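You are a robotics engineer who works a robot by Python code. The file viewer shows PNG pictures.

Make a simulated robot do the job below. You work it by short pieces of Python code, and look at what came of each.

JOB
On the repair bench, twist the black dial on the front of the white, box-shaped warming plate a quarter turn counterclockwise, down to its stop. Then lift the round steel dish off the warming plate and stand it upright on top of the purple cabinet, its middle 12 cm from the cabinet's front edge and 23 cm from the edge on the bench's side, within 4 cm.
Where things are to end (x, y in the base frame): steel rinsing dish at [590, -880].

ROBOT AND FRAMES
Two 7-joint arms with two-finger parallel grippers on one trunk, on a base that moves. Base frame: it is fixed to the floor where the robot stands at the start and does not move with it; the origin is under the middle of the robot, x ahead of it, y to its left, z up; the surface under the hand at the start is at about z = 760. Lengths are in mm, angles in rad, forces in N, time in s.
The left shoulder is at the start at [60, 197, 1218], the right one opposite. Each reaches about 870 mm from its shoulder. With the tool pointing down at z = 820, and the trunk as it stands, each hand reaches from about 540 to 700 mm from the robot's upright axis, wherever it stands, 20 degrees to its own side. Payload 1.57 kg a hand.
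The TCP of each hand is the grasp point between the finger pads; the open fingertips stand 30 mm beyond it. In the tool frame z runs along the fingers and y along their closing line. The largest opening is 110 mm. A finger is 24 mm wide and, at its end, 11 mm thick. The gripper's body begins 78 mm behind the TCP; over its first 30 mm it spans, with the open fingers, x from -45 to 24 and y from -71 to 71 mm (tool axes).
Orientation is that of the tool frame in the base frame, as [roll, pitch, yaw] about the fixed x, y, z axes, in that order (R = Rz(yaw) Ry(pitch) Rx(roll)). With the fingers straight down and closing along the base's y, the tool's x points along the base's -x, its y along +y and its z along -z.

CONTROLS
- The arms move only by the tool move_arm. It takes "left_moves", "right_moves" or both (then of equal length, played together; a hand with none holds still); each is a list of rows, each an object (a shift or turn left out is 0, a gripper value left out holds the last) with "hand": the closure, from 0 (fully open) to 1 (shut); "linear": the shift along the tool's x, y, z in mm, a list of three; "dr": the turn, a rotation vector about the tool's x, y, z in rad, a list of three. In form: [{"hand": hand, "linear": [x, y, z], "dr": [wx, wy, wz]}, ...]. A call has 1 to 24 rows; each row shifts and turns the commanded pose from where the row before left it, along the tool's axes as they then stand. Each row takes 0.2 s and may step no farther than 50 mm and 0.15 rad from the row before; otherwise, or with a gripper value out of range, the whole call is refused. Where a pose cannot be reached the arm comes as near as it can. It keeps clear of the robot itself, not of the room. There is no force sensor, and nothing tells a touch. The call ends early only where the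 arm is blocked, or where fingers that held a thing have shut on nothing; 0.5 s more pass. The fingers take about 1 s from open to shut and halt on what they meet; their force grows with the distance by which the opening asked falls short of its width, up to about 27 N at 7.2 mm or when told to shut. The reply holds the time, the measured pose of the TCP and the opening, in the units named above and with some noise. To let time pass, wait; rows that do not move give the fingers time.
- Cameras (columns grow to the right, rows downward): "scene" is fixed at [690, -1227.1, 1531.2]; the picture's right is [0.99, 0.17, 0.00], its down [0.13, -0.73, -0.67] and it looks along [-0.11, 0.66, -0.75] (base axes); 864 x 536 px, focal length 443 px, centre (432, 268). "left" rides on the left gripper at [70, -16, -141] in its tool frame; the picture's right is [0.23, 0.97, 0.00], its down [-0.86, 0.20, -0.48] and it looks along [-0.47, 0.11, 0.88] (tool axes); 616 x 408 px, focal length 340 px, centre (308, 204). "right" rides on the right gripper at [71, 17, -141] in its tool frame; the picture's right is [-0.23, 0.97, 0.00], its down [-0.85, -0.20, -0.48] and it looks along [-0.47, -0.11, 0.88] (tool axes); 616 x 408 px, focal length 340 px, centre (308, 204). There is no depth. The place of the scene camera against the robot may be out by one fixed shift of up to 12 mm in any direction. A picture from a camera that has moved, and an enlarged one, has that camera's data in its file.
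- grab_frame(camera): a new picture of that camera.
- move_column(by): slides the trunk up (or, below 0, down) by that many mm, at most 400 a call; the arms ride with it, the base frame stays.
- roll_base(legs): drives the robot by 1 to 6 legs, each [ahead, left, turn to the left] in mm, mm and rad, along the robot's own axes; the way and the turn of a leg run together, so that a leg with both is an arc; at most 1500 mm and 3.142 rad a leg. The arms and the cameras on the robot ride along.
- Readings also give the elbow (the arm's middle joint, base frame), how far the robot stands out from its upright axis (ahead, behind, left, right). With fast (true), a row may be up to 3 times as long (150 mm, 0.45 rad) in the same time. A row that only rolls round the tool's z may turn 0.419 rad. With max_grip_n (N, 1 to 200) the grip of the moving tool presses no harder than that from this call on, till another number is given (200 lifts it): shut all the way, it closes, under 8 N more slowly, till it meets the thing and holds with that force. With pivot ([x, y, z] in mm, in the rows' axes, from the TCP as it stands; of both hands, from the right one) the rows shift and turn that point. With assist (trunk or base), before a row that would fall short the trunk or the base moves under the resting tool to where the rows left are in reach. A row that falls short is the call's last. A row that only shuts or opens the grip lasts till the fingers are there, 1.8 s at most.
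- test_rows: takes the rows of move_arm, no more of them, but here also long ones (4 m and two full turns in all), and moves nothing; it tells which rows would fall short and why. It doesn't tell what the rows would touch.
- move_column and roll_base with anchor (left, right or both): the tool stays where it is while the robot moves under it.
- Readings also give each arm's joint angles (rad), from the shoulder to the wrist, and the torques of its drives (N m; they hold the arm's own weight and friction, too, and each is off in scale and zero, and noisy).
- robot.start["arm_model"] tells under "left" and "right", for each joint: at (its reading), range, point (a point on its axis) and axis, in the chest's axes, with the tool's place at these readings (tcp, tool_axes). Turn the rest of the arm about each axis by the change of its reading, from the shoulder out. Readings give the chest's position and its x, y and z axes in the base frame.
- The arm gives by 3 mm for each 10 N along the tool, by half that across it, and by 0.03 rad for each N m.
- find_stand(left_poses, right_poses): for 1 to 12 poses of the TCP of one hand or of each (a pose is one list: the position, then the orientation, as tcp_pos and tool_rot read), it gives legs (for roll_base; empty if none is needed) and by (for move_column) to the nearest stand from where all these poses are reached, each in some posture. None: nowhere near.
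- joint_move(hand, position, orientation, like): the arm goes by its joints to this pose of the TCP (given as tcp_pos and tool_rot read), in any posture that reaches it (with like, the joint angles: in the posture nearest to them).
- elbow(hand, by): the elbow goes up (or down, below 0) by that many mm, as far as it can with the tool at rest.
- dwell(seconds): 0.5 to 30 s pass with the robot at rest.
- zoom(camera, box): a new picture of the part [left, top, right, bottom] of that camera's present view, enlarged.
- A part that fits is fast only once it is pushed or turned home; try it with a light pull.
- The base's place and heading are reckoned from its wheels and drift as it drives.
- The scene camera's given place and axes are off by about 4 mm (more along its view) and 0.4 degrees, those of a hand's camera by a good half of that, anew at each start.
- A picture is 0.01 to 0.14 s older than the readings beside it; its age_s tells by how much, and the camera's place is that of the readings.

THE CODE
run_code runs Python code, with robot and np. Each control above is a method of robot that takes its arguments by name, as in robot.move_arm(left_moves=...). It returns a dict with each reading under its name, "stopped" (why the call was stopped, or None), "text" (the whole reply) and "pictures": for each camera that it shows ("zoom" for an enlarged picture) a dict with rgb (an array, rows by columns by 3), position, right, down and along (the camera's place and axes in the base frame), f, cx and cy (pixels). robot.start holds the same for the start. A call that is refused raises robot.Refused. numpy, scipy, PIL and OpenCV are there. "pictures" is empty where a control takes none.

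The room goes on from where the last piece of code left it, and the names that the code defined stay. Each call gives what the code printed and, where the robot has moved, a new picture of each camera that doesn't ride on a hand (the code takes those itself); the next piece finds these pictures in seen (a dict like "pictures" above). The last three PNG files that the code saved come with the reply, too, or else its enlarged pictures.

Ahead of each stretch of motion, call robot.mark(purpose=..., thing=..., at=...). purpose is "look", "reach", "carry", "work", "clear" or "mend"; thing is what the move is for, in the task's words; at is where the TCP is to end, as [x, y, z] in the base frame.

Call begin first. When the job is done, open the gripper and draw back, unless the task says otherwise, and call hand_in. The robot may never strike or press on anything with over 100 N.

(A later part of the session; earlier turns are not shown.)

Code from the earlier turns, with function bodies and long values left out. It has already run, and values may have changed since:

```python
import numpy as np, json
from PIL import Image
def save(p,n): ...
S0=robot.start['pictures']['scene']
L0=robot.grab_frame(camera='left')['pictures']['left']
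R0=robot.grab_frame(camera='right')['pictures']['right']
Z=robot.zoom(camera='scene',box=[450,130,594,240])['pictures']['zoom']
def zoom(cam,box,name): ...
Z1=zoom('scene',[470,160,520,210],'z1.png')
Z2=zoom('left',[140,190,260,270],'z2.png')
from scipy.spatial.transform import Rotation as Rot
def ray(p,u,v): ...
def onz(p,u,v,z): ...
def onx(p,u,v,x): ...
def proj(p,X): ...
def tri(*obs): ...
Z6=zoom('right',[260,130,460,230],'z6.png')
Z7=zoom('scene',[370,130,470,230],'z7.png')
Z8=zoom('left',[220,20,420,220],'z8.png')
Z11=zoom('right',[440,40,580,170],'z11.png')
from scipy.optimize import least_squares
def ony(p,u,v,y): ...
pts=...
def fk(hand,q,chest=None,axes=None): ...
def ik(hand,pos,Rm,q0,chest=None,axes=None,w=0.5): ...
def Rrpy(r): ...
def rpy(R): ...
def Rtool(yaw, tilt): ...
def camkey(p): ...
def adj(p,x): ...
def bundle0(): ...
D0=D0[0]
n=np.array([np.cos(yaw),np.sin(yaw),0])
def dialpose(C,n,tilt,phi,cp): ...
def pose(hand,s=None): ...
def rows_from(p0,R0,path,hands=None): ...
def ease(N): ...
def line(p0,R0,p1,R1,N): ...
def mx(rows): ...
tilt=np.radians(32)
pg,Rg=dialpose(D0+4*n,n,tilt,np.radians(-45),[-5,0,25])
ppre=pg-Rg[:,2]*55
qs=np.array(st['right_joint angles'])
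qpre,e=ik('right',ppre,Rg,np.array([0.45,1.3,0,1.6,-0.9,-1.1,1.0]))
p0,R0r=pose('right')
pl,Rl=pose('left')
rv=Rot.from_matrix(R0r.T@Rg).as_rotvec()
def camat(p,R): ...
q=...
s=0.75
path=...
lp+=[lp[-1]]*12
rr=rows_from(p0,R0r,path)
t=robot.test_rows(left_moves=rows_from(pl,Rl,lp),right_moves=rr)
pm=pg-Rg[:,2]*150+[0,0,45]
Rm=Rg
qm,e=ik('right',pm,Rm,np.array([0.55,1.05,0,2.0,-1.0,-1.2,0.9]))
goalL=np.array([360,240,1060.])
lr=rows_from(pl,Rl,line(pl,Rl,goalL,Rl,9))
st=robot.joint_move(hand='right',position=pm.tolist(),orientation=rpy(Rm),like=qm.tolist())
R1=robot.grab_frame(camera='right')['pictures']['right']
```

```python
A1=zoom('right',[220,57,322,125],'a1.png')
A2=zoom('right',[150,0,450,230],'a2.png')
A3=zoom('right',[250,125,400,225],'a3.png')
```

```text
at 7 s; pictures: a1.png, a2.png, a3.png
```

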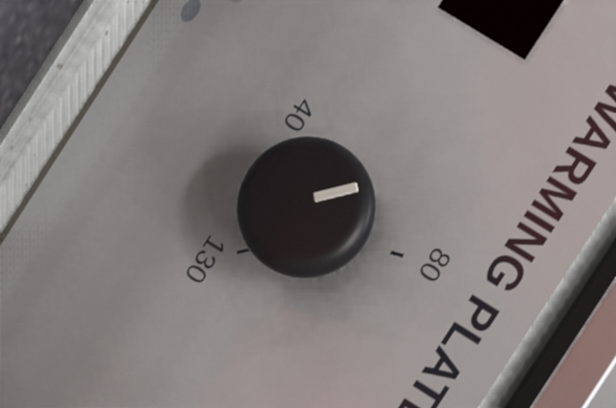

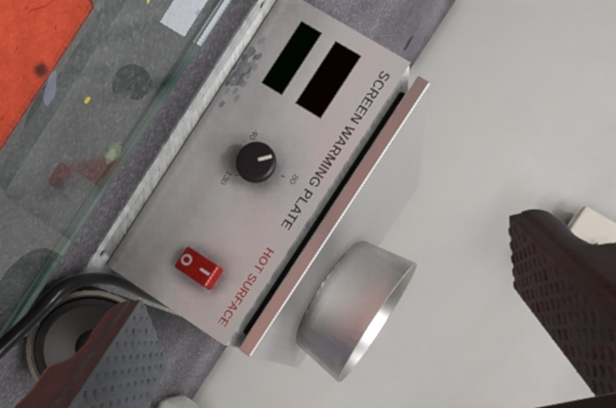

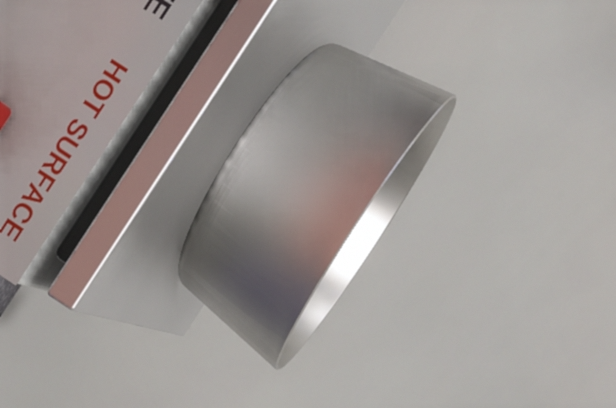

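```python
pts['y1'].append((A2,87,100));pts['s1'].append((A2,41,70))
pts.update({
 'tfl':[(Z,272,79),(A2,430,82)],
 'tfr':[(Z1,401,267),(A3,73,309)],
 'tbr':[(Z,604,275),(A3,185,335)],
 'tbl':[(Z,559,85),(A2,416,193)],
 'd1':[(Z2,308,204),(A2,262,82)],'d2':[(Z2,454,216),(A2,301,21)],'d3':[(Z2,446,244),(A2,321,33)],'d4':[(Z2,294,231),(A2,283,95)],
 'pin':[(Z2,119,207),(A1,314,197)],'pout':[(Z2,132,220),(A1,358,187)],
})
views={'S':(S0,'S'),'L0':(L0,'L'),'R0':(R0,'R'),'R1':(R1,'R')}
def vkey(p):
    return min(views,key=lambda k:np.linalg.norm(views[k][0]['position']-p['position']))
def camax(p): return np.stack([p['right'],p['down'],p['along']],1)
def corr(p,B):
    k=vkey(p);m=B['m'][views[k][1]];A=camax(p)
    return adj(p,np.r_[A@m[:3],A@m[3:]]+B['v'][k])
def bundle(show=True):
    names=list(pts);X0=np.array([tri(*pts[k])[0] for k in names]);vk=list(views);nv=len(vk)
    def un(x): return {'m':dict(S=x[:6],L=x[6:12],R=x[12:18]),'v':{k:x[18+6*i:24+6*i] for i,k in enumerate(vk)}}
    def f(x):
        B=un(x);X=x[18+6*nv:].reshape(-1,3);r=[]
        for k,Xi in zip(names,X):
            for p,u,v in pts[k]: r+=list((proj(corr(p,B),Xi)-[u,v])/2)
        r+=list(B['m']['S'][:3]/7)+list(B['m']['S'][3:]/0.005)
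        for c in 'LR': r+=list(B['m'][c][:3]/1.5)+list(B['m'][c][3:]/0.003)
        for k in vk: r+=list(B['v'][k][:3]/0.7)+list(B['v'][k][3:]/0.002)
        return np.array(r)
    r=least_squares(f,np.r_[np.zeros(18+6*nv),X0.ravel()],x_scale='jac',max_nfev=15)
    B=un(r.x);X=dict(zip(names,r.x[18+6*nv:].reshape(-1,3)))
    print(r.cost,B)
    if show:
        for k in X:print(k,X[k])
    return B,X
B,X=bundle()
for a,b in (('tfl','tfr'),('tbl','tbr'),('d2','d1')):
    d=X[b]-X[a];print(np.degrees(np.arctan2(d[0],-d[1])),np.linalg.norm(d))
Dh=tri((corr(Z1,B),311,217),(corr(A1,B),306.5,207));print('dial head',Dh)
o,d1=ray(A1,237,207);o,d2=ray(A1,376,207);print('diam',np.linalg.norm(d1-d2)*np.linalg.norm(Dh[0]-o))
for u in (295,311,327,350): print(u,ony(corr(Z1,B),u,217,Dh[0][1]))
# dish
def fitcirc(obs,x0):
    th=np.linspace(0,2*np.pi,1500)
    def f(x):
        P=np.stack([x[0]+x[3]*np.cos(th),x[1]+x[3]*np.sin(th),np.full_like(th,x[2])],1);r=[]
        for p,uv in obs:
            Q=proj(p,P)
            for w in uv:
                i=np.argmin(np.linalg.norm(Q[:-1]-w,axis=1));t=Q[i+1]-Q[i];t/=np.linalg.norm(t);d=w-Q[i];r.append(t[0]*d[1]-t[1]*d[0])
        return r
    r=least_squares(f,x0);return r.x,np.round(r.fun,1)
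print(fitcirc([(corr(Z,B),[(371,136),(455,87),(557,146),(472,193)]),(corr(A3,B),[(454,94),(279,369),(356,223),(388,244)])],[750,-245,893,45]))
print(fitcirc([(corr(Z,B),[(374,200),(460,248),(410,238),(520,230)]),(corr(A3,B),[(328,44),(180,272),(236,147)])],[750,-245,853,42]))
# fingertip corners in the tool frame
pr,Rr=pose('right')
for u,v,y in ((414,122,55),(417,160,55),(205,169,-55),(221,206,-55)):
    o,d=ray(R1,u,v);o=Rr.T@(o-pr);d=Rr.T@d;print(o+d*(y-o[1])/d[1])
```

```text
561.5523865129727 {'m': {'S': array([-21.112, -13.05 , -22.773,  -0.008,   0.006,   0.002]), 'L': array([-1.388, -2.603,  6.325,  0.004,  0.003, -0.005]), 'R': array([-0.601, -3.335, -1.71 , -0.004, -0.01 ,  0.011])}, 'v': {'S': array([-0.199, -0.09 ,  0.257, -0.001, -0.001, -0.001]), 'L0': array([ 0.227, -0.257, -1.481, -0.   ,  0.002,  0.003]), 'R0': array([-0.103, -1.59 ,  0.81 , -0.005, -0.002, -0.001]), 'R1': array([ 0.074,  1.937,  0.414,  0.006,  0.001, -0.   ])}}
hole1 [348.485 -71.187 754.238]
hole2 [387.142 -36.519 752.618]
hole3 [401.229 -46.557 752.224]
hole4 [390.239 -86.526 752.397]
pcbh [ 420.12  -125.677  752.807]
y1 [ 568.153 -250.373  760.756]
y2 [ 574.017 -278.44   756.411]
s1 [ 543.201 -276.982  755.156]
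s2 [ 497.849 -294.653  758.106]
matc [ 509.274 -181.006  752.153]
rust [ 644.008 -140.597  745.28 ]
screw [ 642.8   -155.762  745.488]
cab [ 438.126 -672.029  653.317]
chip [ 471.801 -775.939  660.857]
chip2 [ 519.397 -939.74   661.734]
tfl [ 653.11  -137.094  846.257]
tfr [ 675.231 -312.179  845.393]
tbr [ 839.982 -291.544  845.372]
tbl [ 817.061 -123.191  848.486]
d1 [ 649.876 -185.471  772.843]
d2 [ 644.218 -147.213  773.322]
d3 [ 644.758 -146.779  785.883]
d4 [ 649.436 -185.441  786.632]
pin [ 642.906 -225.183  799.031]
pout [ 642.428 -220.354  804.051]
7.200934310831162 176.47915047458258
7.753098645332041 169.93524709461278
8.412346051239668 38.676417604812556
dial head (array([ 651.104, -225.601,  793.184]), [2.4, 2.4])
diam 21.85104946195046
295 [ 646.602 -225.601  789.664]
311 [ 650.73  -225.601  790.198]
327 [ 654.853 -225.601  790.732]
350 [ 660.769 -225.601  791.498]
(array([ 758.411, -242.939,  888.559,   49.263]), array([-0.9, -4.6, -0.6,  1.2,  2.3, -1.2,  2.2,  6.6]))
(array([ 759.141, -242.648,  848.743,   43.078]), array([-0.5,  1.2,  2.4, -0.1, -0. , -2.8,  1. ]))
[17.969 55.    21.025]
[-2.241 55.    21.448]
[ 15.627 -55.     27.512]
[ -8.437 -55.     28.736]
at 7 s; pictures: none, as the robot has not moved
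```

```python
pts['y2'].append(pts['y1'].pop())
B,X=bundle()
for k in pts:
    e=[np.round(proj(corr(p,B),X[k])-[u,v],1) for p,u,v in pts[k]]
    if np.abs(e).max()>2: print(k,e)
for a,b in (('tfl','tfr'),('tbl','tbr'),('d2','d1')):
    d=X[b]-X[a];print(np.degrees(np.arctan2(d[0],-d[1])),np.linalg.norm(d))
Dh=tri((corr(Z1,B),311,217),(corr(A1,B),306.5,207));print('dial head',Dh)
for u in (295,311,327,350): print(u,ony(corr(Z1,B),u,217,Dh[0][1]))
print(fitcirc([(corr(Z,B),[(371,136),(455,87),(557,146),(472,193)]),(corr(A3,B),[(454,94),(279,369),(356,223),(388,244)])],[750,-245,893,45]))
print(fitcirc([(corr(Z,B),[(374,200),(460,248),(410,238),(520,230)]),(corr(A3,B),[(328,44),(180,272),(236,147)])],[750,-245,853,42]))
for k in ('d1','d2','d3','d4','pin','pout','tfl','tfr'): print(k,X[k]@n)
print(Dh[0]@n)
A4=zoom('scene',[340,110,500,220],'a4.png')
```

```text
6.726467390777472 {'m': {'S': array([-6.462, -6.231, -5.713,  0.003, -0.003,  0.001]), 'L': array([ 0.206, -0.626,  0.09 ,  0.001,  0.   ,  0.001]), 'R': array([-0.295,  0.584,  0.131, -0.002, -0.   ,  0.001])}, 'v': {'S': array([-0.065, -0.003,  0.084,  0.   ,  0.   ,  0.   ]), 'L0': array([-0.118,  0.019, -0.083,  0.   ,  0.001, -0.   ]), 'R0': array([ 0.261, -0.148,  0.06 , -0.   , -0.001, -0.   ]), 'R1': array([-0.078,  0.132, -0.062,  0.   ,  0.   ,  0.   ])}}
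hole1 [348.109 -67.131 759.51 ]
hole2 [386.33  -33.153 758.79 ]
hole3 [400.371 -43.131 758.449]
hole4 [389.603 -83.229 758.8  ]
pcbh [ 419.432 -122.241  759.333]
y1 [ 566.847 -222.721  758.026]
y2 [ 574.435 -269.958  758.38 ]
s1 [ 544.067 -277.557  760.447]
s2 [ 499.018 -286.953  760.385]
matc [ 509.202 -180.427  759.491]
rust [ 642.653 -141.452  754.148]
screw [ 641.497 -156.572  754.248]
cab [ 443.607 -661.045  654.723]
chip [ 478.037 -763.738  661.117]
chip2 [ 526.636 -925.481  660.462]
tfl [ 652.473 -140.145  850.617]
tfr [ 675.096 -314.55   851.401]
tbr [ 836.398 -293.507  851.865]
tbl [ 813.209 -125.96   854.087]
d1 [ 654.355 -188.144  773.662]
d2 [ 649.631 -149.124  773.121]
d3 [ 650.092 -148.659  785.966]
d4 [ 653.826 -188.086  787.695]
pin [ 646.339 -228.594  801.358]
pout [ 645.93  -223.659  806.286]
hole4 [array([-2.3,  1.4]), array([1. , 1.2]), array([0.1, 0.5])]
7.390855967606463 175.8671362496266
7.879900871102548 169.1591998200502
6.902153267918691 39.308213998026794
dial head (array([ 650.114, -229.276,  799.751]), [0.1, 0.1])
295 [ 646.079 -229.276  799.337]
311 [ 650.127 -229.276  799.848]
327 [ 654.17  -229.276  800.357]
350 [ 659.972 -229.276  801.089]
(array([ 756.91 , -243.572,  892.722,   48.335]), array([-1. , -2.8, -0.8,  1.5,  2.4, -0.6,  2.8,  8.1]))
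(array([ 757.001, -244.057,  852.746,   40.994]), array([ 0.3,  0.1,  0.9,  0.5, -0.2, -0.9,  0.2]))
d1 625.144356087104
d2 625.4172739170948
d3 625.9338813656886
d4 624.6272366405656
pin 612.0536075283796
pout 612.2751547567876
tfl 629.3767170358298
tfr 629.6555929523925
615.7120479391536
at 7 s; pictures: a4.png
```

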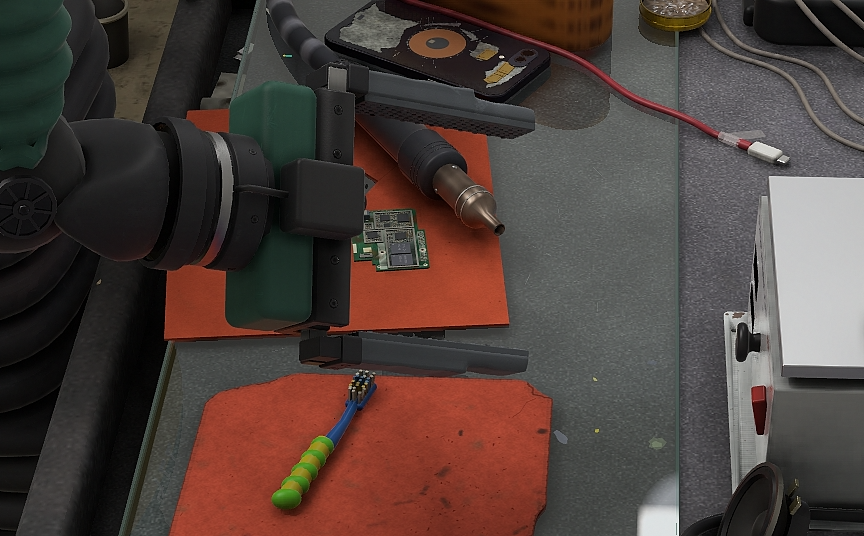

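```python
def T(*obs): return tri(*[(corr(p,B),u,v) for p,u,v in obs])
noz=T((Z7,506,143),(Z8,215,226));hnd=T((Z7,436,76),(Z8,335,163),(Z11,378,288));br=T((Z7,356,312),(Z6,336,158));bre=T((Z7,270,442),(Z6,112,159))
print(noz,hnd,br,bre)
for u,v in ((414,122),(417,160),(205,169),(221,206)):
    o,d=ray(corr(R1,B),u,v);o=Rr.T@(o-pr);d=Rr.T@d;print(o+d*(30-o[2])/d[2])
def box(x,y,z,N=8): return np.array(np.meshgrid(np.linspace(*x,N),np.linspace(*y,2*N),np.linspace(*z,N))).reshape(3,-1).T
G={'body':box((-24,24),(-71,71),(-135,-78)),'cam':box((50,95),(-5,39),(-170,-130))}
yaw=np.radians(7.4);n=np.array([np.cos(yaw),np.sin(yaw),0]);C=Dh[0]
ax=(hnd[0]-noz[0]);Ln=np.linalg.norm(ax);ax/=Ln
obst=[(noz[0]+ax*s,4 if s<15 else 12 if s<Ln-12 else 18) for s in np.arange(0,200,5)]
bru=[(br[0]+(bre[0]-br[0])*s,9) for s in np.linspace(0,1,10)]
for tl in (32,36,40):
  for ph in (-50,-45,0,30,45,50):
    p,R=dialpose(C,n,np.radians(tl),np.radians(ph),[-5.5,0,25]);out=[]
    for k,g in G.items():
        W=p+g@R.T
        out+=[k,round(W[:,2].min()-760),round(min(np.linalg.norm(W-c,axis=1).min()-r for c,r in obst)),round(min(np.linalg.norm(W-c,axis=1).min()-r for c,r in bru))]
    print(tl,ph,out)
```

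```text
(array([ 491.288, -112.853,  780.057]), [0.2, 0.2]) (array([439.492, -53.497, 779.522]), [1.0, 2.5, 3.0]) (array([ 438.002, -265.517,  772.081]), [0.8, 0.8]) (array([ 416.63 , -365.505,  766.207]), [0.1, 0.1])
[14.21  56.828 30.   ]
[-6.955 56.707 30.   ]
[ 14.149 -56.54   30.   ]
[ -9.733 -56.07   30.   ]
32 -50 ['body', 4, 148, 79, 'cam', 34, 122, 23]
32 -45 ['body', 10, 142, 82, 'cam', 34, 119, 23]
32 0 ['body', 69, 86, 99, 'cam', 37, 103, 28]
32 30 ['body', 30, 53, 100, 'cam', 18, 88, 28]
32 45 ['body', 10, 35, 98, 'cam', 10, 83, 26]
32 50 ['body', 4, 29, 97, 'cam', 8, 82, 25]
36 -50 ['body', 9, 155, 88, 'cam', 42, 133, 32]
36 -45 ['body', 15, 149, 91, 'cam', 43, 130, 33]
36 0 ['body', 76, 92, 110, 'cam', 50, 106, 39]
36 30 ['body', 36, 54, 111, 'cam', 29, 86, 40]
36 45 ['body', 15, 35, 109, 'cam', 19, 77, 38]
36 50 ['body', 9, 29, 108, 'cam', 16, 74, 37]
40 -50 ['body', 13, 162, 97, 'cam', 50, 145, 42]
40 -45 ['body', 20, 156, 100, 'cam', 52, 141, 43]
40 0 ['body', 83, 97, 121, 'cam', 62, 109, 51]
40 30 ['body', 42, 57, 121, 'cam', 40, 86, 51]
40 45 ['body', 20, 35, 119, 'cam', 28, 72, 49]
40 50 ['body', 13, 28, 118, 'cam', 24, 68, 48]
at 7 s; pictures: none, as the robot has not moved
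```

```python
tilt=np.radians(37);ph0=np.radians(-46);cp=np.array([-5.5,0,25])
pg,Rg=dialpose(C,n,tilt,ph0,cp)
def go(path,hands=None,**kw):
    global st
    p,R=pose('right');rr=rows_from(p,R,path,hands);print(mx(rr))
    st=robot.move_arm(right_moves=rr,**kw)
    p,R=pose('right')
    print(st['stopped'],'pos',p,'err',p-path[-1][0],Rot.from_matrix(R@path[-1][1].T).as_rotvec(),'w',st['right_width'],'q',st['right_joint angles'],'tq',st['right_joint torques'],'chest',st['chest position'])
ppre=pg-Rg[:,2]*28
robot.mark(purpose='reach',thing='black dial of the warming plate',at=pg.tolist())
go(line(*pose('right'),ppre,Rg,7),[0.12,0.25,0.38,0.5,0.62,0.62,0.62])
R2=robot.grab_frame(camera='right')['pictures']['right'];save(R2,'r2.png')
B1=zoom('right',[230,105,386,208],'b1.png')
B2=zoom('scene',[420,150,520,212],'b2.png')
```

```text
(np.float64(26.0), np.float64(0.016), 7)
None pos [ 608.7 -254.3  816.7] err [ 1.295  0.473 -2.156] [ 0.001  0.    -0.005] w 41.1 q [0.463, 1.459, -0.005, 1.475, -1.183, -1.058, 1.127] tq [0.8, -16.93, 0.7, -2.53, 0.32, -1.17, 0.01] chest [2.3, -0.3, 1216.6]
at 9 s; pictures: scene, r2.png, b1.png, b2.png
```

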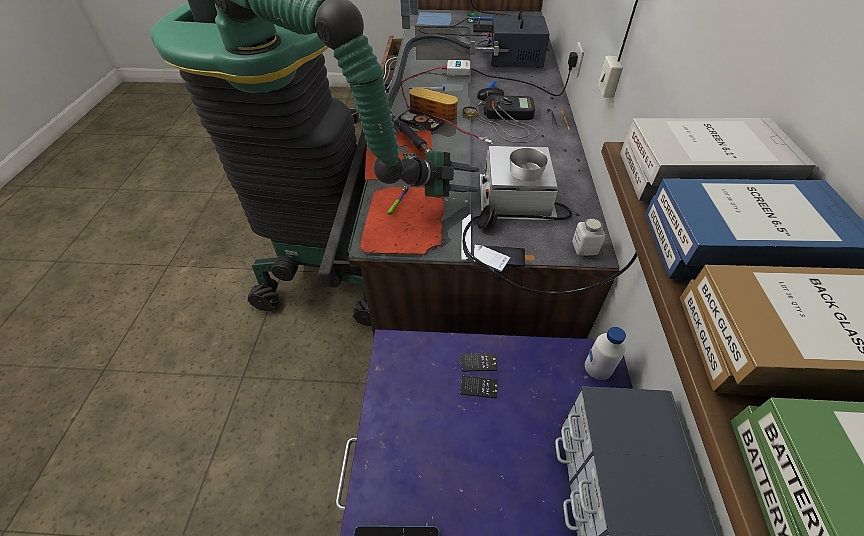

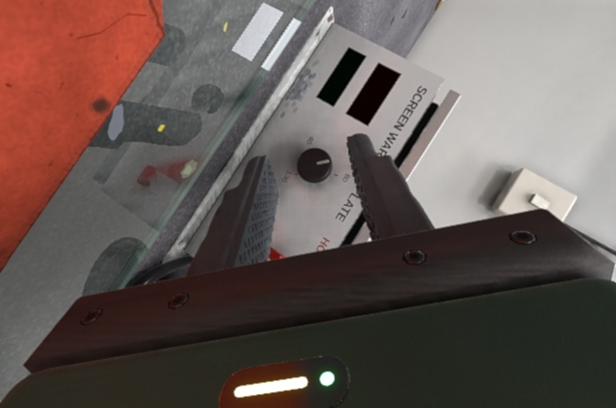

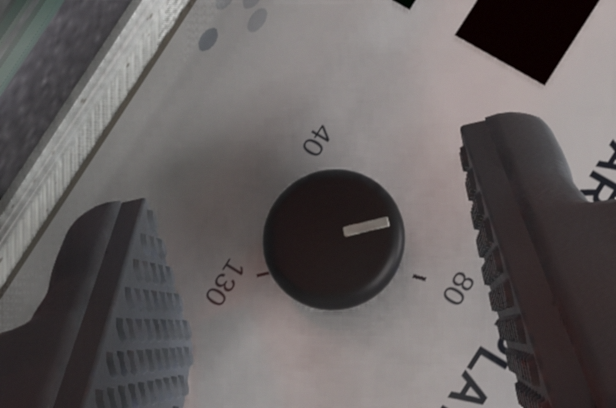

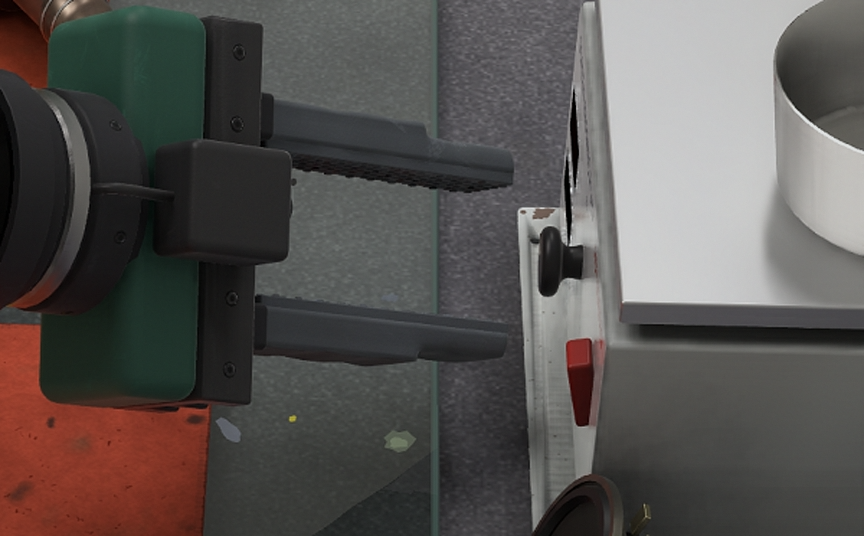

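```python
from PIL import ImageDraw
views['R2']=(R2,'R')
pts['pin'].append((B1,343,233));pts['pout'].append((B1,388,222));pts['y2'].append((R2,161.5,128))
pts['head']=[(Z1,311,217),(A1,306.5,207),(B1,334,239.5),(B2,550,261)]
pts['d5']=[(A1,526,59),(B1,546,85)]
B,X=bundle(False)
print(X['head'],X['head']@n,X['d1']@n,X['pin']@n)
pr,Rr=pose('right');w=st['right_width']/2
tips=np.array([[x,y,30] for x in(-12,12) for y in (-w-11,-w,w,w+11)])
def overlay(p,Xs,name,col=(0,255,0),c=True):
    im=Image.fromarray(p['rgb']).convert('RGB');d=ImageDraw.Draw(im)
    for u,v in proj(corr(p,B) if c else p,Xs): d.ellipse([u-1.5,v-1.5,u+1.5,v+1.5],fill=col)
    im.save(name)
W=np.r_[pr+tips@Rr.T,[X['head']]]
overlay(B1,W,'o1.png');overlay(B2,W,'o2.png')
print('dial in tool',Rr.T@(X['head']-pr))
```

```text
8.847140932362326 {'m': {'S': array([-6.503, -6.186, -5.953,  0.003, -0.003,  0.   ]), 'L': array([ 0.674, -0.526,  0.147,  0.001,  0.001,  0.   ]), 'R': array([-0.273,  1.153, -0.084, -0.001,  0.   ,  0.001])}, 'v': {'S': array([-0.065, -0.005,  0.086,  0.   ,  0.   ,  0.   ]), 'L0': array([-0.116,  0.123, -0.083,  0.   ,  0.001,  0.   ]), 'R0': array([ 0.212, -0.043,  0.036, -0.   , -0.001,  0.   ]), 'R1': array([-0.217,  0.649, -0.206,  0.001,  0.001,  0.001]), 'R2': array([ 0.186, -0.724,  0.168, -0.   , -0.   , -0.001])}}
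[ 650.178 -228.166  799.565] 615.375998497474 624.963030003613 611.9073825370364
dial in tool [-5.269  2.079 51.623]
at 9 s; pictures: o1.png, o2.png
```

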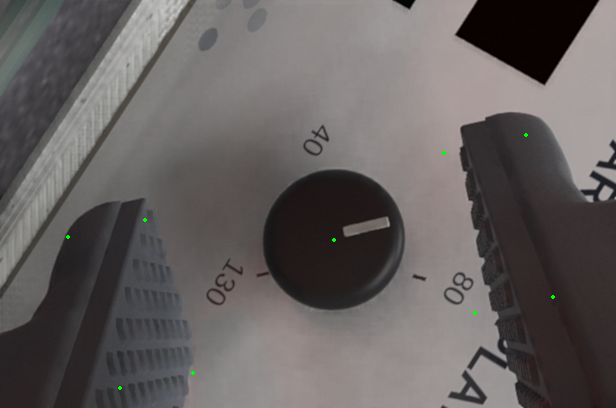

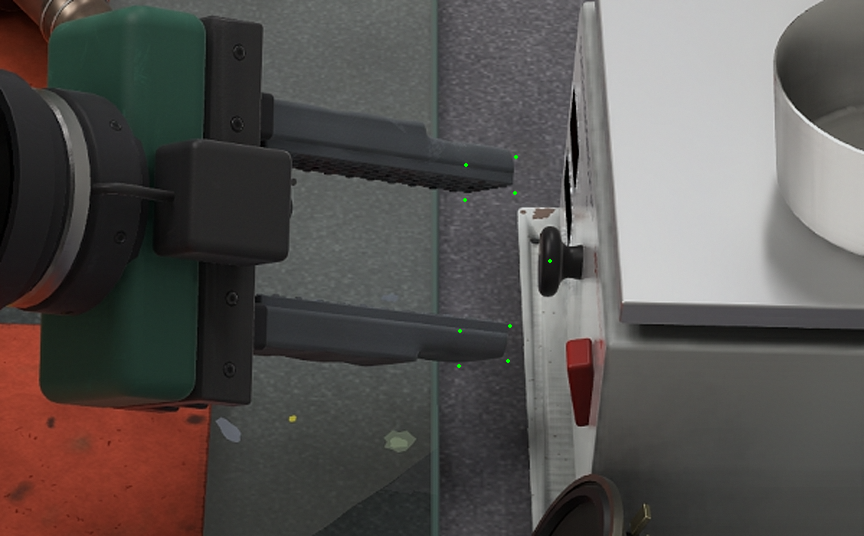

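```python
def fitoff(obs,pr,Rr,w):
    def f(x):
        r=[]
        for p,sx,sy,u,v in obs:
            r+=list(proj(corr(p,B),pr+Rr@(np.array([sx*x[3],sy*(w+x[4]),30])+x[:3]))-[u,v])
        return r+[(x[3]-11.8)*5,(x[4]-1.2)*3]
    r=least_squares(f,[0,0,0,12,1]);return r.x,np.round(r.fun,1)
off=fitoff([(B1,1,-1,146,199),(B1,1,1,461,126),(B1,-1,-1,187,355),(B2,-1,1,514,183),(B2,-1,-1,508,323)],pr,Rr,w);print(off)
rel=Rr.T@(X['head']-pr)-off[0][:3];print(rel)
P=[];
for i in range(6):
    s=robot.grab_frame(camera='right');P.append(np.r_[s['right_tcp_pos'],s['right_tool_rot'],s['right_width']] if 'right_tcp_pos' in s else s['pictures']['right']['position'])
print(np.array(P))
```

```text
(array([ 2.459,  1.646,  1.274, 12.072,  1.344]), array([-2.8, -0.1,  0.8,  1.2,  4.1, -1.3, -0.7,  1.3, -0.3,  2.7,  1.4,
        0.4]))
[-7.728  0.432 50.349]
[[ 454.7 -280.4  847.1]
 [ 454.7 -280.4  847.1]
 [ 454.7 -280.4  847.1]
 [ 454.7 -280.4  847.1]
 [ 454.7 -280.4  847.1]
 [ 454.7 -280.4  847.1]]
at 9 s; pictures: none, as the robot has not moved
```

```python
cp=np.array([-6,0,25.]);d=rel-cp
robot.mark(purpose='reach',thing='black dial of the warming plate',at=(pr+Rr@d).tolist())
rr=[{'linear':(d*f).tolist(),'hand':h} for f,h in ((0.4,0.65),(0.35,0.68),(0.25,0.68))]+[{'hand':0.68},{'hand':1.0}]
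st=robot.move_arm(right_moves=rr,max_grip_n=15);print(st['text'])
R3=robot.grab_frame(camera='right')['pictures']['right']
C1=zoom('right',[230,115,386,218],'c1.png')
C2=zoom('scene',[430,150,530,212],'c2.png')
```

```text
time: 10.6
left_tcp_pos: [356.7, 239.4, 1058.7]
left_tool_rot: [3.139, -0.002, -3.141]
left_width: 110.0
left_joint angles: [0.147, 0.127, 0.005, 2.33, -0.002, 0.682, -0.14]
left_joint torques: [1.27, -8.21, 0.68, -4.75, 0.04, 0.36, 0.02]
left_elbow: [132.1, 208.1, 1521.3]
right_tcp_pos: [626.2, -241.2, 808.6]
right_tool_rot: [2.095, 0.583, 2.504]
right_width: 21.6
right_joint angles: [0.433, 1.501, 0.014, 1.396, -1.171, -1.021, 1.161]
right_joint torques: [-0.15, -17.25, 1.35, -2.43, 0.09, -1.44, 0.06]
right_elbow: [341.6, -327.0, 1204.4]
right joints allow a turn about the tool's z of: [1.92, -4.887]
trunk travel left (down, up): [-713.0, 277.0]
robot x, y, heading: [-0.4, 1.5, 0.006]
stands out: [658.0, 289.0, 310.0, 432.0]
chest position: [2.6, -1.4, 1216.6]
chest axes: [[1.0, 0.0, -0.0023], [0.0, 1.0, 0.0008], [0.0023, -0.0008, 1.0]]
at 11 s; pictures: scene, c1.png, c2.png
```

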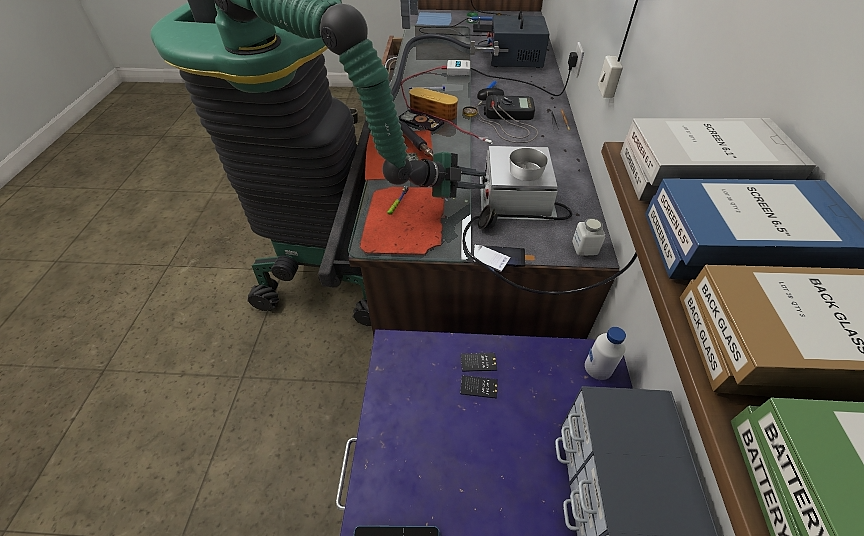

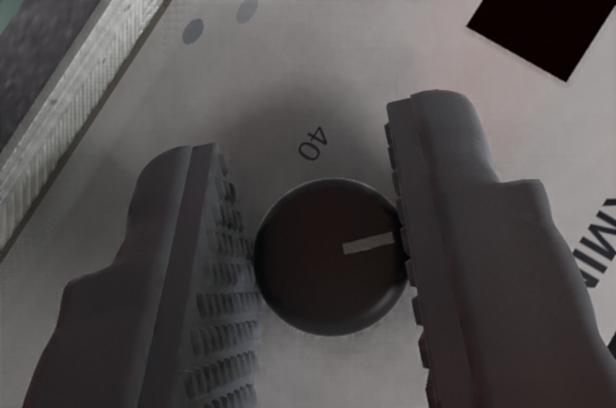

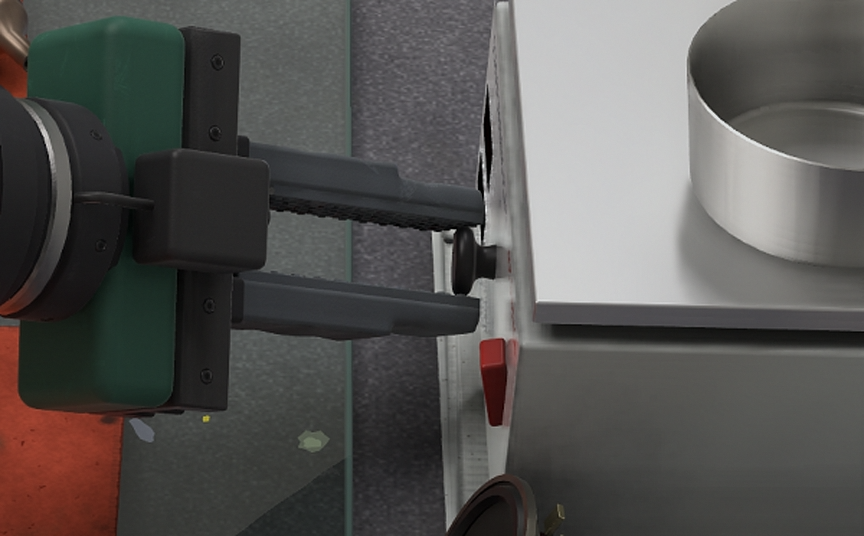

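```python
pr,Rr=pose('right');Rgrip=Rr.copy()
piv=np.array([-6,0,26.3]);a=Rr.T@(-n);ang=np.radians(92);Cw=pr+Rr@piv;print(a,Cw)
ds=np.diff(np.r_[0,ease(15)])
rr=[{'dr':(a*ang*s).tolist()} for s in ds]
t=robot.test_rows(right_moves=rr,pivot=piv.tolist());print(t['text'])
assert 'every row' in t['text']
Rend=Rot.from_rotvec(-n*ang).as_matrix()@Rr
robot.mark(purpose='work',thing='black dial of the warming plate',at=(Cw-Rend@piv).tolist())
st=robot.move_arm(right_moves=rr,pivot=piv.tolist());print(st['text'])
pr,Rr=pose('right');print('pivot now',pr+Rr@piv,'turned',np.degrees(Rot.from_matrix(Rr@Rgrip.T).as_rotvec()))
R4=robot.grab_frame(camera='right')['pictures']['right'];save(R4,'r4.png')
D1=zoom('right',[230,115,386,218],'d1.png')
D2=zoom('scene',[420,130,540,212],'d2.png')
```

```text
[ 0.601 -0.004 -0.799] [ 649.601 -230.2    800.914]
every row is in reach
time: 14.1
left_tcp_pos: [357.8, 240.8, 1059.4]
left_tool_rot: [3.141, -0.002, -3.141]
left_width: 110.0
left_joint angles: [0.147, 0.127, 0.005, 2.33, -0.002, 0.682, -0.14]
left_joint torques: [1.36, -7.89, 0.53, -4.67, -0.09, 0.33, 0.09]
left_elbow: [132.1, 208.1, 1521.3]
right_tcp_pos: [624.4, -226.8, 810.2]
right_tool_rot: [-2.095, 0.592, -2.256]
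right_width: 21.6
right_joint angles: [-0.442, 1.496, -0.312, 1.655, 0.649, -0.941, -0.634]
right_joint torques: [-1.11, -16.63, -3.23, -2.15, -0.05, -1.47, -0.02]
right_elbow: [345.2, -74.4, 1206.9]
right joints allow a turn about the tool's z of: [5.236, 0.0]
trunk travel left (down, up): [-713.0, 277.0]
robot x, y, heading: [-0.4, 1.5, 0.006]
stands out: [657.0, 289.0, 311.0, 286.0]
chest position: [2.7, -0.4, 1216.4]
chest axes: [[1.0, 0.0, -0.0025], [0.0, 1.0, 0.0], [0.0025, 0.0, 1.0]]
pivot now [ 649.829 -231.666  802.624] turned [-91.459 -11.69   -0.242]
at 14 s; pictures: scene, r4.png, d1.png, d2.png
```

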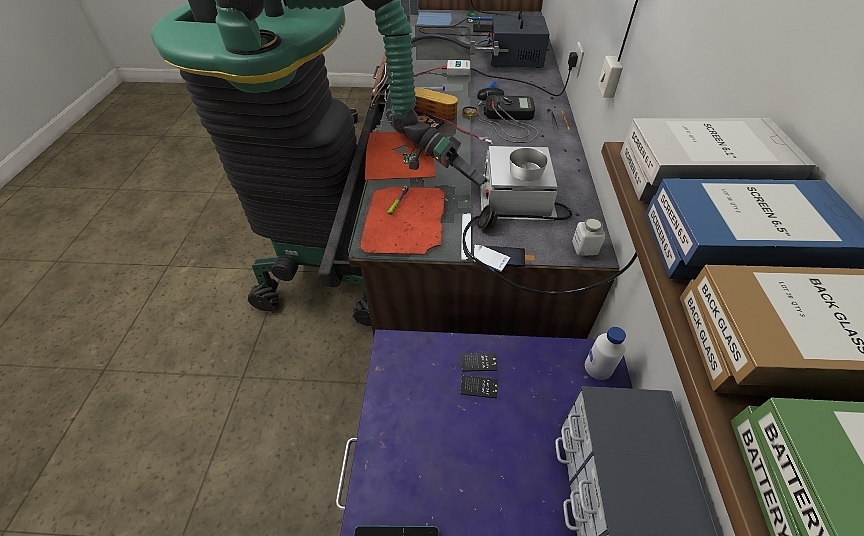

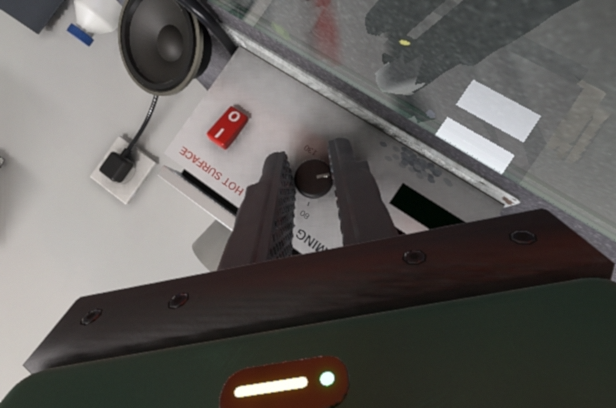

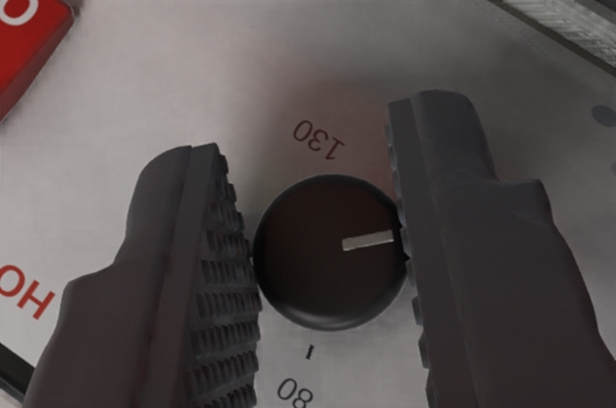

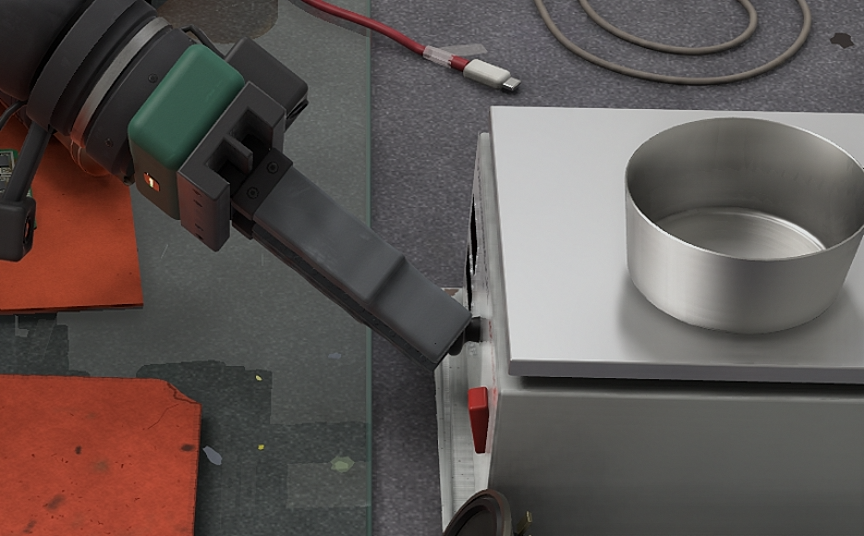

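```python
import cv2
from scipy import ndimage as ndi
lat=np.array([-n[1],n[0],0])
def ptr(p,u,v,hw=34,hh=18):
    g=ndi.gaussian_filter(p['rgb'].astype(float).mean(2),0.8);sub=g[v-hh:v+hh,u-hw:u+hw]
    th=(g[v,u]+np.median(sub))/2;lab,_=ndi.label(sub>th);m=lab==lab[hh,hw];vv,uu=np.nonzero(m);P=[]
    for a_,b_ in zip(uu+u-hw,vv+v-hh):
        o,d=ray(p,a_,b_);Xp=o+d*(612-o@n)/(d@n);P.append([Xp@lat,Xp[2]])
    P=np.array(P);e,V=np.linalg.eigh(np.cov(P.T));d=V[:,1]*np.sign(V[0,1])
    return round(np.degrees(np.arctan2(d[0],d[1])),1),m.sum(),np.sqrt(12*e)
print('deg ccw from upright',ptr(A1,336,192),ptr(B1,366,227),ptr(C1,368,244),ptr(D1,367,240))
D3=zoom('right',[265,148,368,216],'d3.png')
```

```text
deg ccw from upright (np.float64(45.1), np.int64(466), array([1.633, 7.002])) (np.float64(44.8), np.int64(499), array([1.654, 7.096])) (np.float64(45.9), np.int64(567), array([1.554, 6.755])) (np.float64(134.5), np.int64(587), array([1.615, 6.893]))
at 14 s; pictures: d3.png
```

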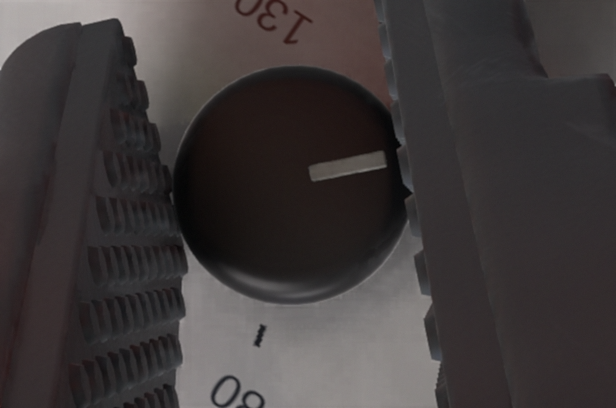

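```python
pr,Rr=pose('right')
pb=pr-Rr[:,2]*42+[0,0,22]
Rb=Rot.from_rotvec(n*np.radians(10)).as_matrix()@Rr
robot.mark(purpose='clear',thing='black dial of the warming plate',at=pb.tolist())
Rq=lambda d:Rot.from_rotvec(n*np.radians(d)).as_matrix()@Rr
go([(pr,Rr),(pr-Rr[:,2]*12,Rr),(pr-Rr[:,2]*30+[0,0,8],Rq(4)),(pb,Rb)],[0.66,0.66,0.6,0.5])
R5=robot.grab_frame(camera='right')['pictures']['right'];save(R5,'r5.png')
u,v=proj(R5,X['head']);E1=zoom('right',[int(u-60),int(v-40),int(u+60),int(v+40)],'e1.png')
E2=zoom('scene',[456,120,600,209],'e2.png')
```

```text
(np.float64(22.5), np.float64(0.105), 4)
None pos [ 589.4 -212.4  847.5] err [ 0.577  0.473 -2.145] [0.001 0.002 0.003] w 54.7 q [-0.387, 1.292, -0.241, 1.929, 0.461, -1.007, -0.461] tq [0.59, -14.62, -2.76, -1.59, 0.22, -1.14, 0.09] chest [2.3, 1.1, 1216.9]
at 16 s; pictures: scene, r5.png, e1.png, e2.png
```

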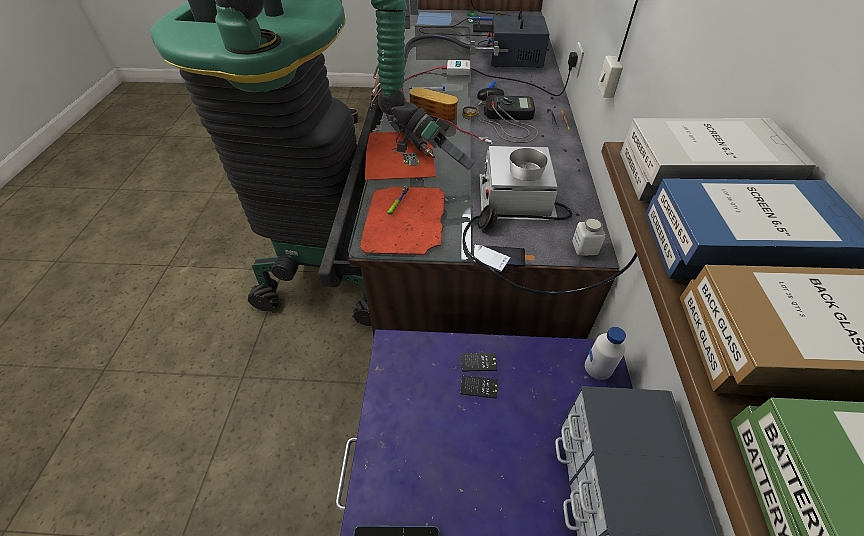

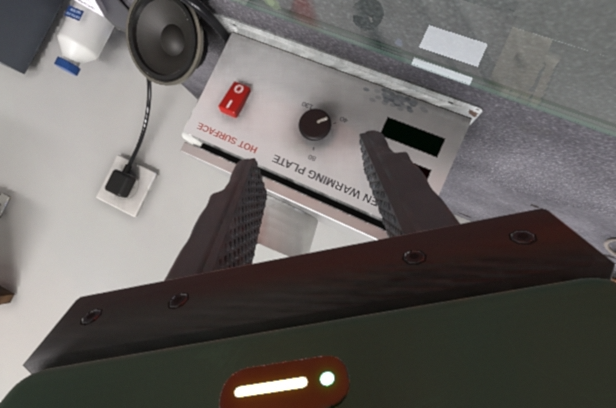

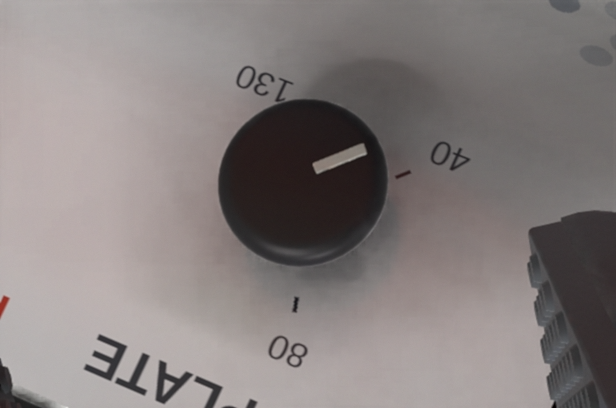

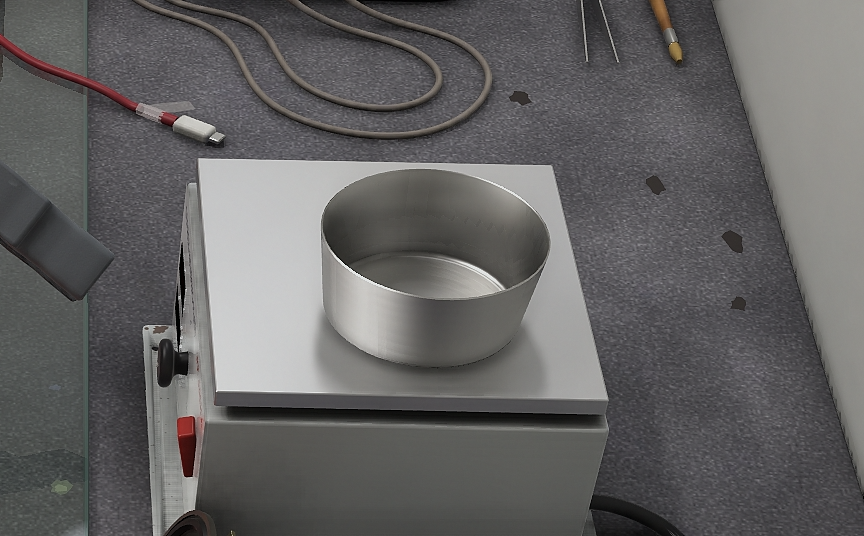

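```python
print('pointer',ptr(E1,340,158))
rim,res=fitcirc([(corr(E2,B),[(321,226),(425,169),(550,241),(447,299),(345,187),(350,270),(520,284),(510,190)]),(corr(A3,B),[(454,94),(279,369),(350,222),(382,246)])],[757,-244,893,48]);print(rim,res)
tiltD=np.radians(37);Rd=Rtool(np.radians(0),tiltD)
pd=np.array([rim[0]-3,rim[1],892.])
pdpre=pd-Rd[:,2]*85
def bez(P,Ra,Rb_,N,rs=1.0):
    from math import comb
    P=np.array(P,float);m=len(P)-1;t=np.linspace(0,1,400)
    Cv=sum(comb(m,i)*((1-t)**(m-i)*t**i)[:,None]*P[i] for i in range(m+1))
    L=np.r_[0,np.cumsum(np.linalg.norm(np.diff(Cv,axis=0),axis=1))];L/=L[-1]
    rv=Rot.from_matrix(Ra.T@Rb_).as_rotvec()
    return [(np.array([np.interp(s,L,Cv[:,k]) for k in range(3)]),Ra@Rot.from_rotvec(rv*min(1,s/rs)).as_matrix()) for s in ease(N)]
pr,Rr=pose('right')
path=bez([pr,[605,-232,945],pdpre],Rr,Rd,8)
hs=[0.45,0.36,0.26,0.15,0.05,0,0,0]
q=np.array(st['right_joint angles'])
for (p,R),h in zip(path+[(pd,Rd),(pd+[0,0,60],Rd)],hs+[0,0]):
    w=55*(1-h);tp=p+np.array([[x,y,30] for x in(-12,12) for y in (-w-11,w+11)])@R.T
    q,e=ik('right',p,R,q,w=2);print(p,'tips n max',round((tp@n).max()),'z min',round(tp[:,2].min()),q)
t=robot.test_rows(right_moves=rows_from(pr,Rr,path+[(pd,Rd),(pd+[0,0,60],Rd),(np.array([600,-450,940.]),Rtool(np.radians(-22),tiltD))]));print(t['text'])
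assert 'every row' in t['text']
robot.mark(purpose='reach',thing='round steel dish',at=pd.tolist())
go(path,hs)
R6=robot.grab_frame(camera='right')['pictures']['right'];save(R6,'r6.png')
F1=zoom('right',[190,70,450,242],'f1.png')
F2=zoom('scene',[446,110,590,199],'f2.png')
```

```text
pointer (np.float64(134.9), np.int64(673), array([1.643, 6.914]))
[ 757.534 -242.965  891.671   48.044] [-0.5 -1.1 -0.5 -0.2 -0.8 -0.1 -0.4 -0.1  1.   0.5  4.7  7.1]
[ 591.092 -214.305  856.841] tips n max 590 z min 811 [-0.365  1.251 -0.236  1.947  0.425 -0.984 -0.434]
[ 595.781 -218.239  875.205] tips n max 595 z min 829 [-0.314  1.173 -0.225  1.985  0.345 -0.947 -0.375]
[ 604.713 -223.387  897.074] tips n max 604 z min 851 [-0.244  1.083 -0.204  2.009  0.247 -0.886 -0.304]
[ 618.023 -228.705  916.508] tips n max 618 z min 873 [-0.165  1.01  -0.174  2.     0.151 -0.807 -0.231]
[ 636.203 -233.898  931.479] tips n max 637 z min 891 [-0.079  0.964 -0.128  1.954  0.056 -0.716 -0.151]
[ 658.17  -238.516  940.309] tips n max 660 z min 905 [ 0.014  0.954 -0.065  1.874 -0.037 -0.622 -0.065]
[ 677.065 -241.615  943.017] tips n max 679 z min 913 [ 0.091  0.969 -0.002  1.792 -0.111 -0.549  0.005]
[ 686.65  -242.965  943.154] tips n max 689 z min 916 [ 0.13   0.984  0.033  1.747 -0.148 -0.514  0.04 ]
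[ 754.534 -242.965  892.   ] tips n max 756 z min 864 [ 0.121  1.251  0.048  1.325 -0.163 -0.358  0.052]
[ 754.534 -242.965  952.   ] tips n max 756 z min 924 [ 0.13   1.092  0.06   1.424 -0.169 -0.298  0.058]
every row is in reach
(np.float64(24.2), np.float64(0.1), 8)
None pos [ 685.6 -244.9  943.2] err [-1.05  -1.935  0.046] [-0.003 -0.002  0.001] w 109.6 q [0.115, 0.981, 0.005, 1.758, -0.168, -0.531, 0.072] tq [0.62, -16.8, 0.12, -4.11, -0.02, -1.09, 0.02] chest [2.5, -0.2, 1217.4]
at 19 s; pictures: scene, r6.png, f1.png, f2.png
```

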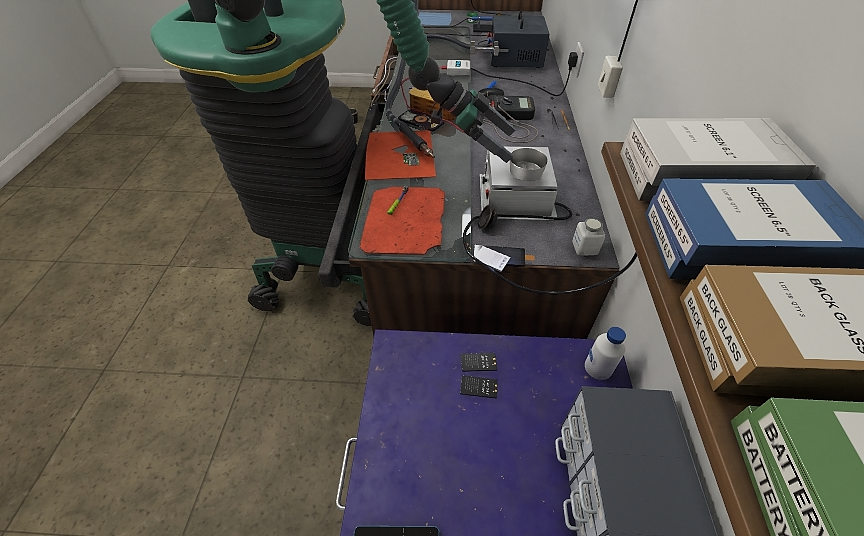

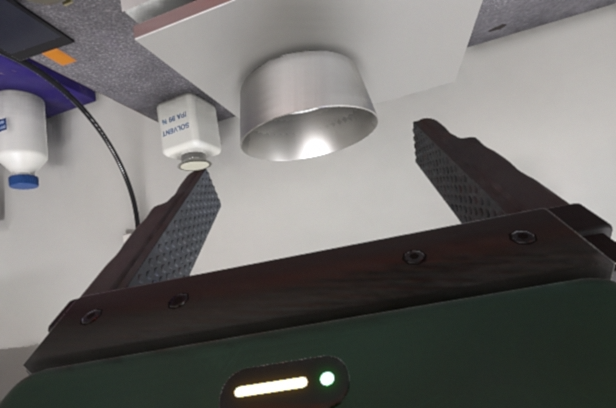

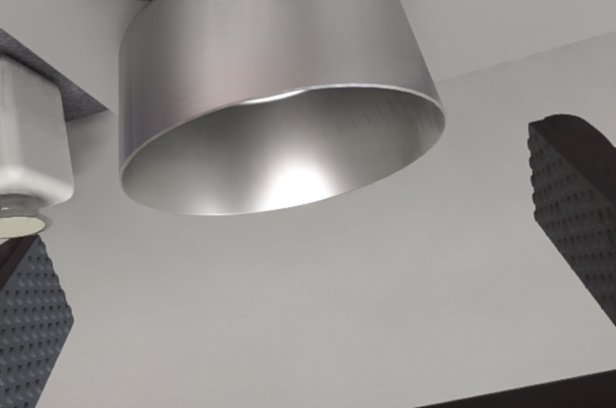

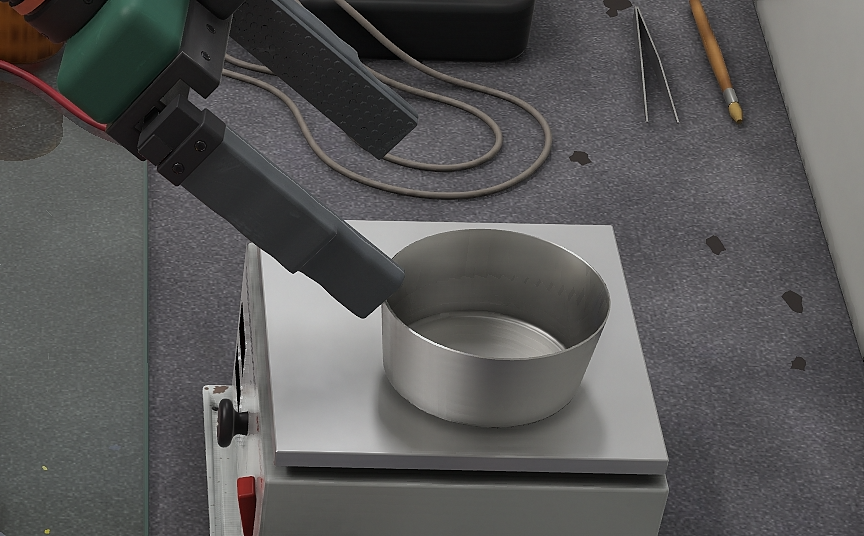

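```python
views['R6']=(R6,'R');B['v']['R6']=np.zeros(6)
rim,res=fitcirc([(corr(E2,B),[(321,226),(425,169),(550,241),(447,299),(345,187),(350,270),(520,284),(510,190)]),(corr(F1,B),[(120,180),(446,120),(210,215),(350,84),(350,193),(200,113),(420,157)])],[757,-244,893,48]);print(rim,res)
pr,Rr=pose('right')
print('rim centre in tool',Rr.T@(rim[:3]-pr))
off2=fitoff([(F1,1,-1,38,235),(F1,1,1,529,123),(F1,-1,-1,73,321),(F1,-1,1,536,219),(F2,-1,1,417,123),(F2,1,1,380,158)],pr,Rr,st['right_width']/2);print(off2)
```

```text
[ 757.311 -243.698  891.526   47.817] [-0.7  0.3  0.7 -1.1  0.2 -1.2 -0.8  1.6  0.3 -1.4  0.   1.1  1.4  1.8
 -0.9]
rim centre in tool [-1.717  1.295 88.371]
(array([ 0.998,  2.053,  0.847, 11.535,  1.325]), array([-0.1, -0.7,  0.2,  1. , -0.2, -1.3,  1.6,  2.5,  0.1,  1.7, -1. ,
        2.3, -1.3,  0.4]))
at 19 s; pictures: none, as the robot has not moved
```

```python
d=np.array([-0.7,-0.7,84.5])
robot.mark(purpose='reach',thing='round steel dish',at=(pr+Rr@d).tolist())
rr=[{'linear':(d*f).tolist()} for f in (0.18,0.3,0.27,0.17,0.08)]+[{'hand':1.0}]
st=robot.move_arm(right_moves=rr,max_grip_n=15);print(st['text'])
R7=robot.grab_frame(camera='right')['pictures']['right'];save(R7,'r7.png')
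G2=zoom('scene',[446,110,590,199],'g2.png')
pgrip,Rgd=pose('right');print(rim[:3]-pgrip)
```

```text
time: 21.7
left_tcp_pos: [357.2, 239.1, 1058.5]
left_tool_rot: [3.141, -0.002, -3.141]
left_width: 110.0
left_joint angles: [0.147, 0.129, 0.005, 2.332, -0.002, 0.679, -0.14]
left_joint torques: [1.22, -8.29, 0.56, -4.09, -0.04, 0.3, 0.13]
left_elbow: [135.3, 206.4, 1521.8]
right_tcp_pos: [753.3, -244.2, 893.7]
right_tool_rot: [-3.137, 0.933, -3.136]
right_width: 95.1
right_joint angles: [0.112, 1.241, 0.026, 1.349, -0.183, -0.384, 0.086]
right_joint torques: [-0.14, -19.23, -0.14, -5.05, 0.13, -1.16, 0.06]
right_elbow: [363.3, -226.3, 1283.9]
right joints allow a turn about the tool's z of: [5.061, -2.443]
trunk travel left (down, up): [-713.0, 277.0]
robot x, y, heading: [-0.4, 1.5, 0.006]
stands out: [785.0, 289.0, 310.0, 307.0]
chest position: [2.8, -0.3, 1217.4]
chest axes: [[1.0, 0.0, -0.0025], [0.0, 1.0, 0.0002], [0.0025, -0.0002, 1.0]]
[ 4.011  0.502 -2.174]
at 22 s; pictures: scene, r7.png, g2.png
```

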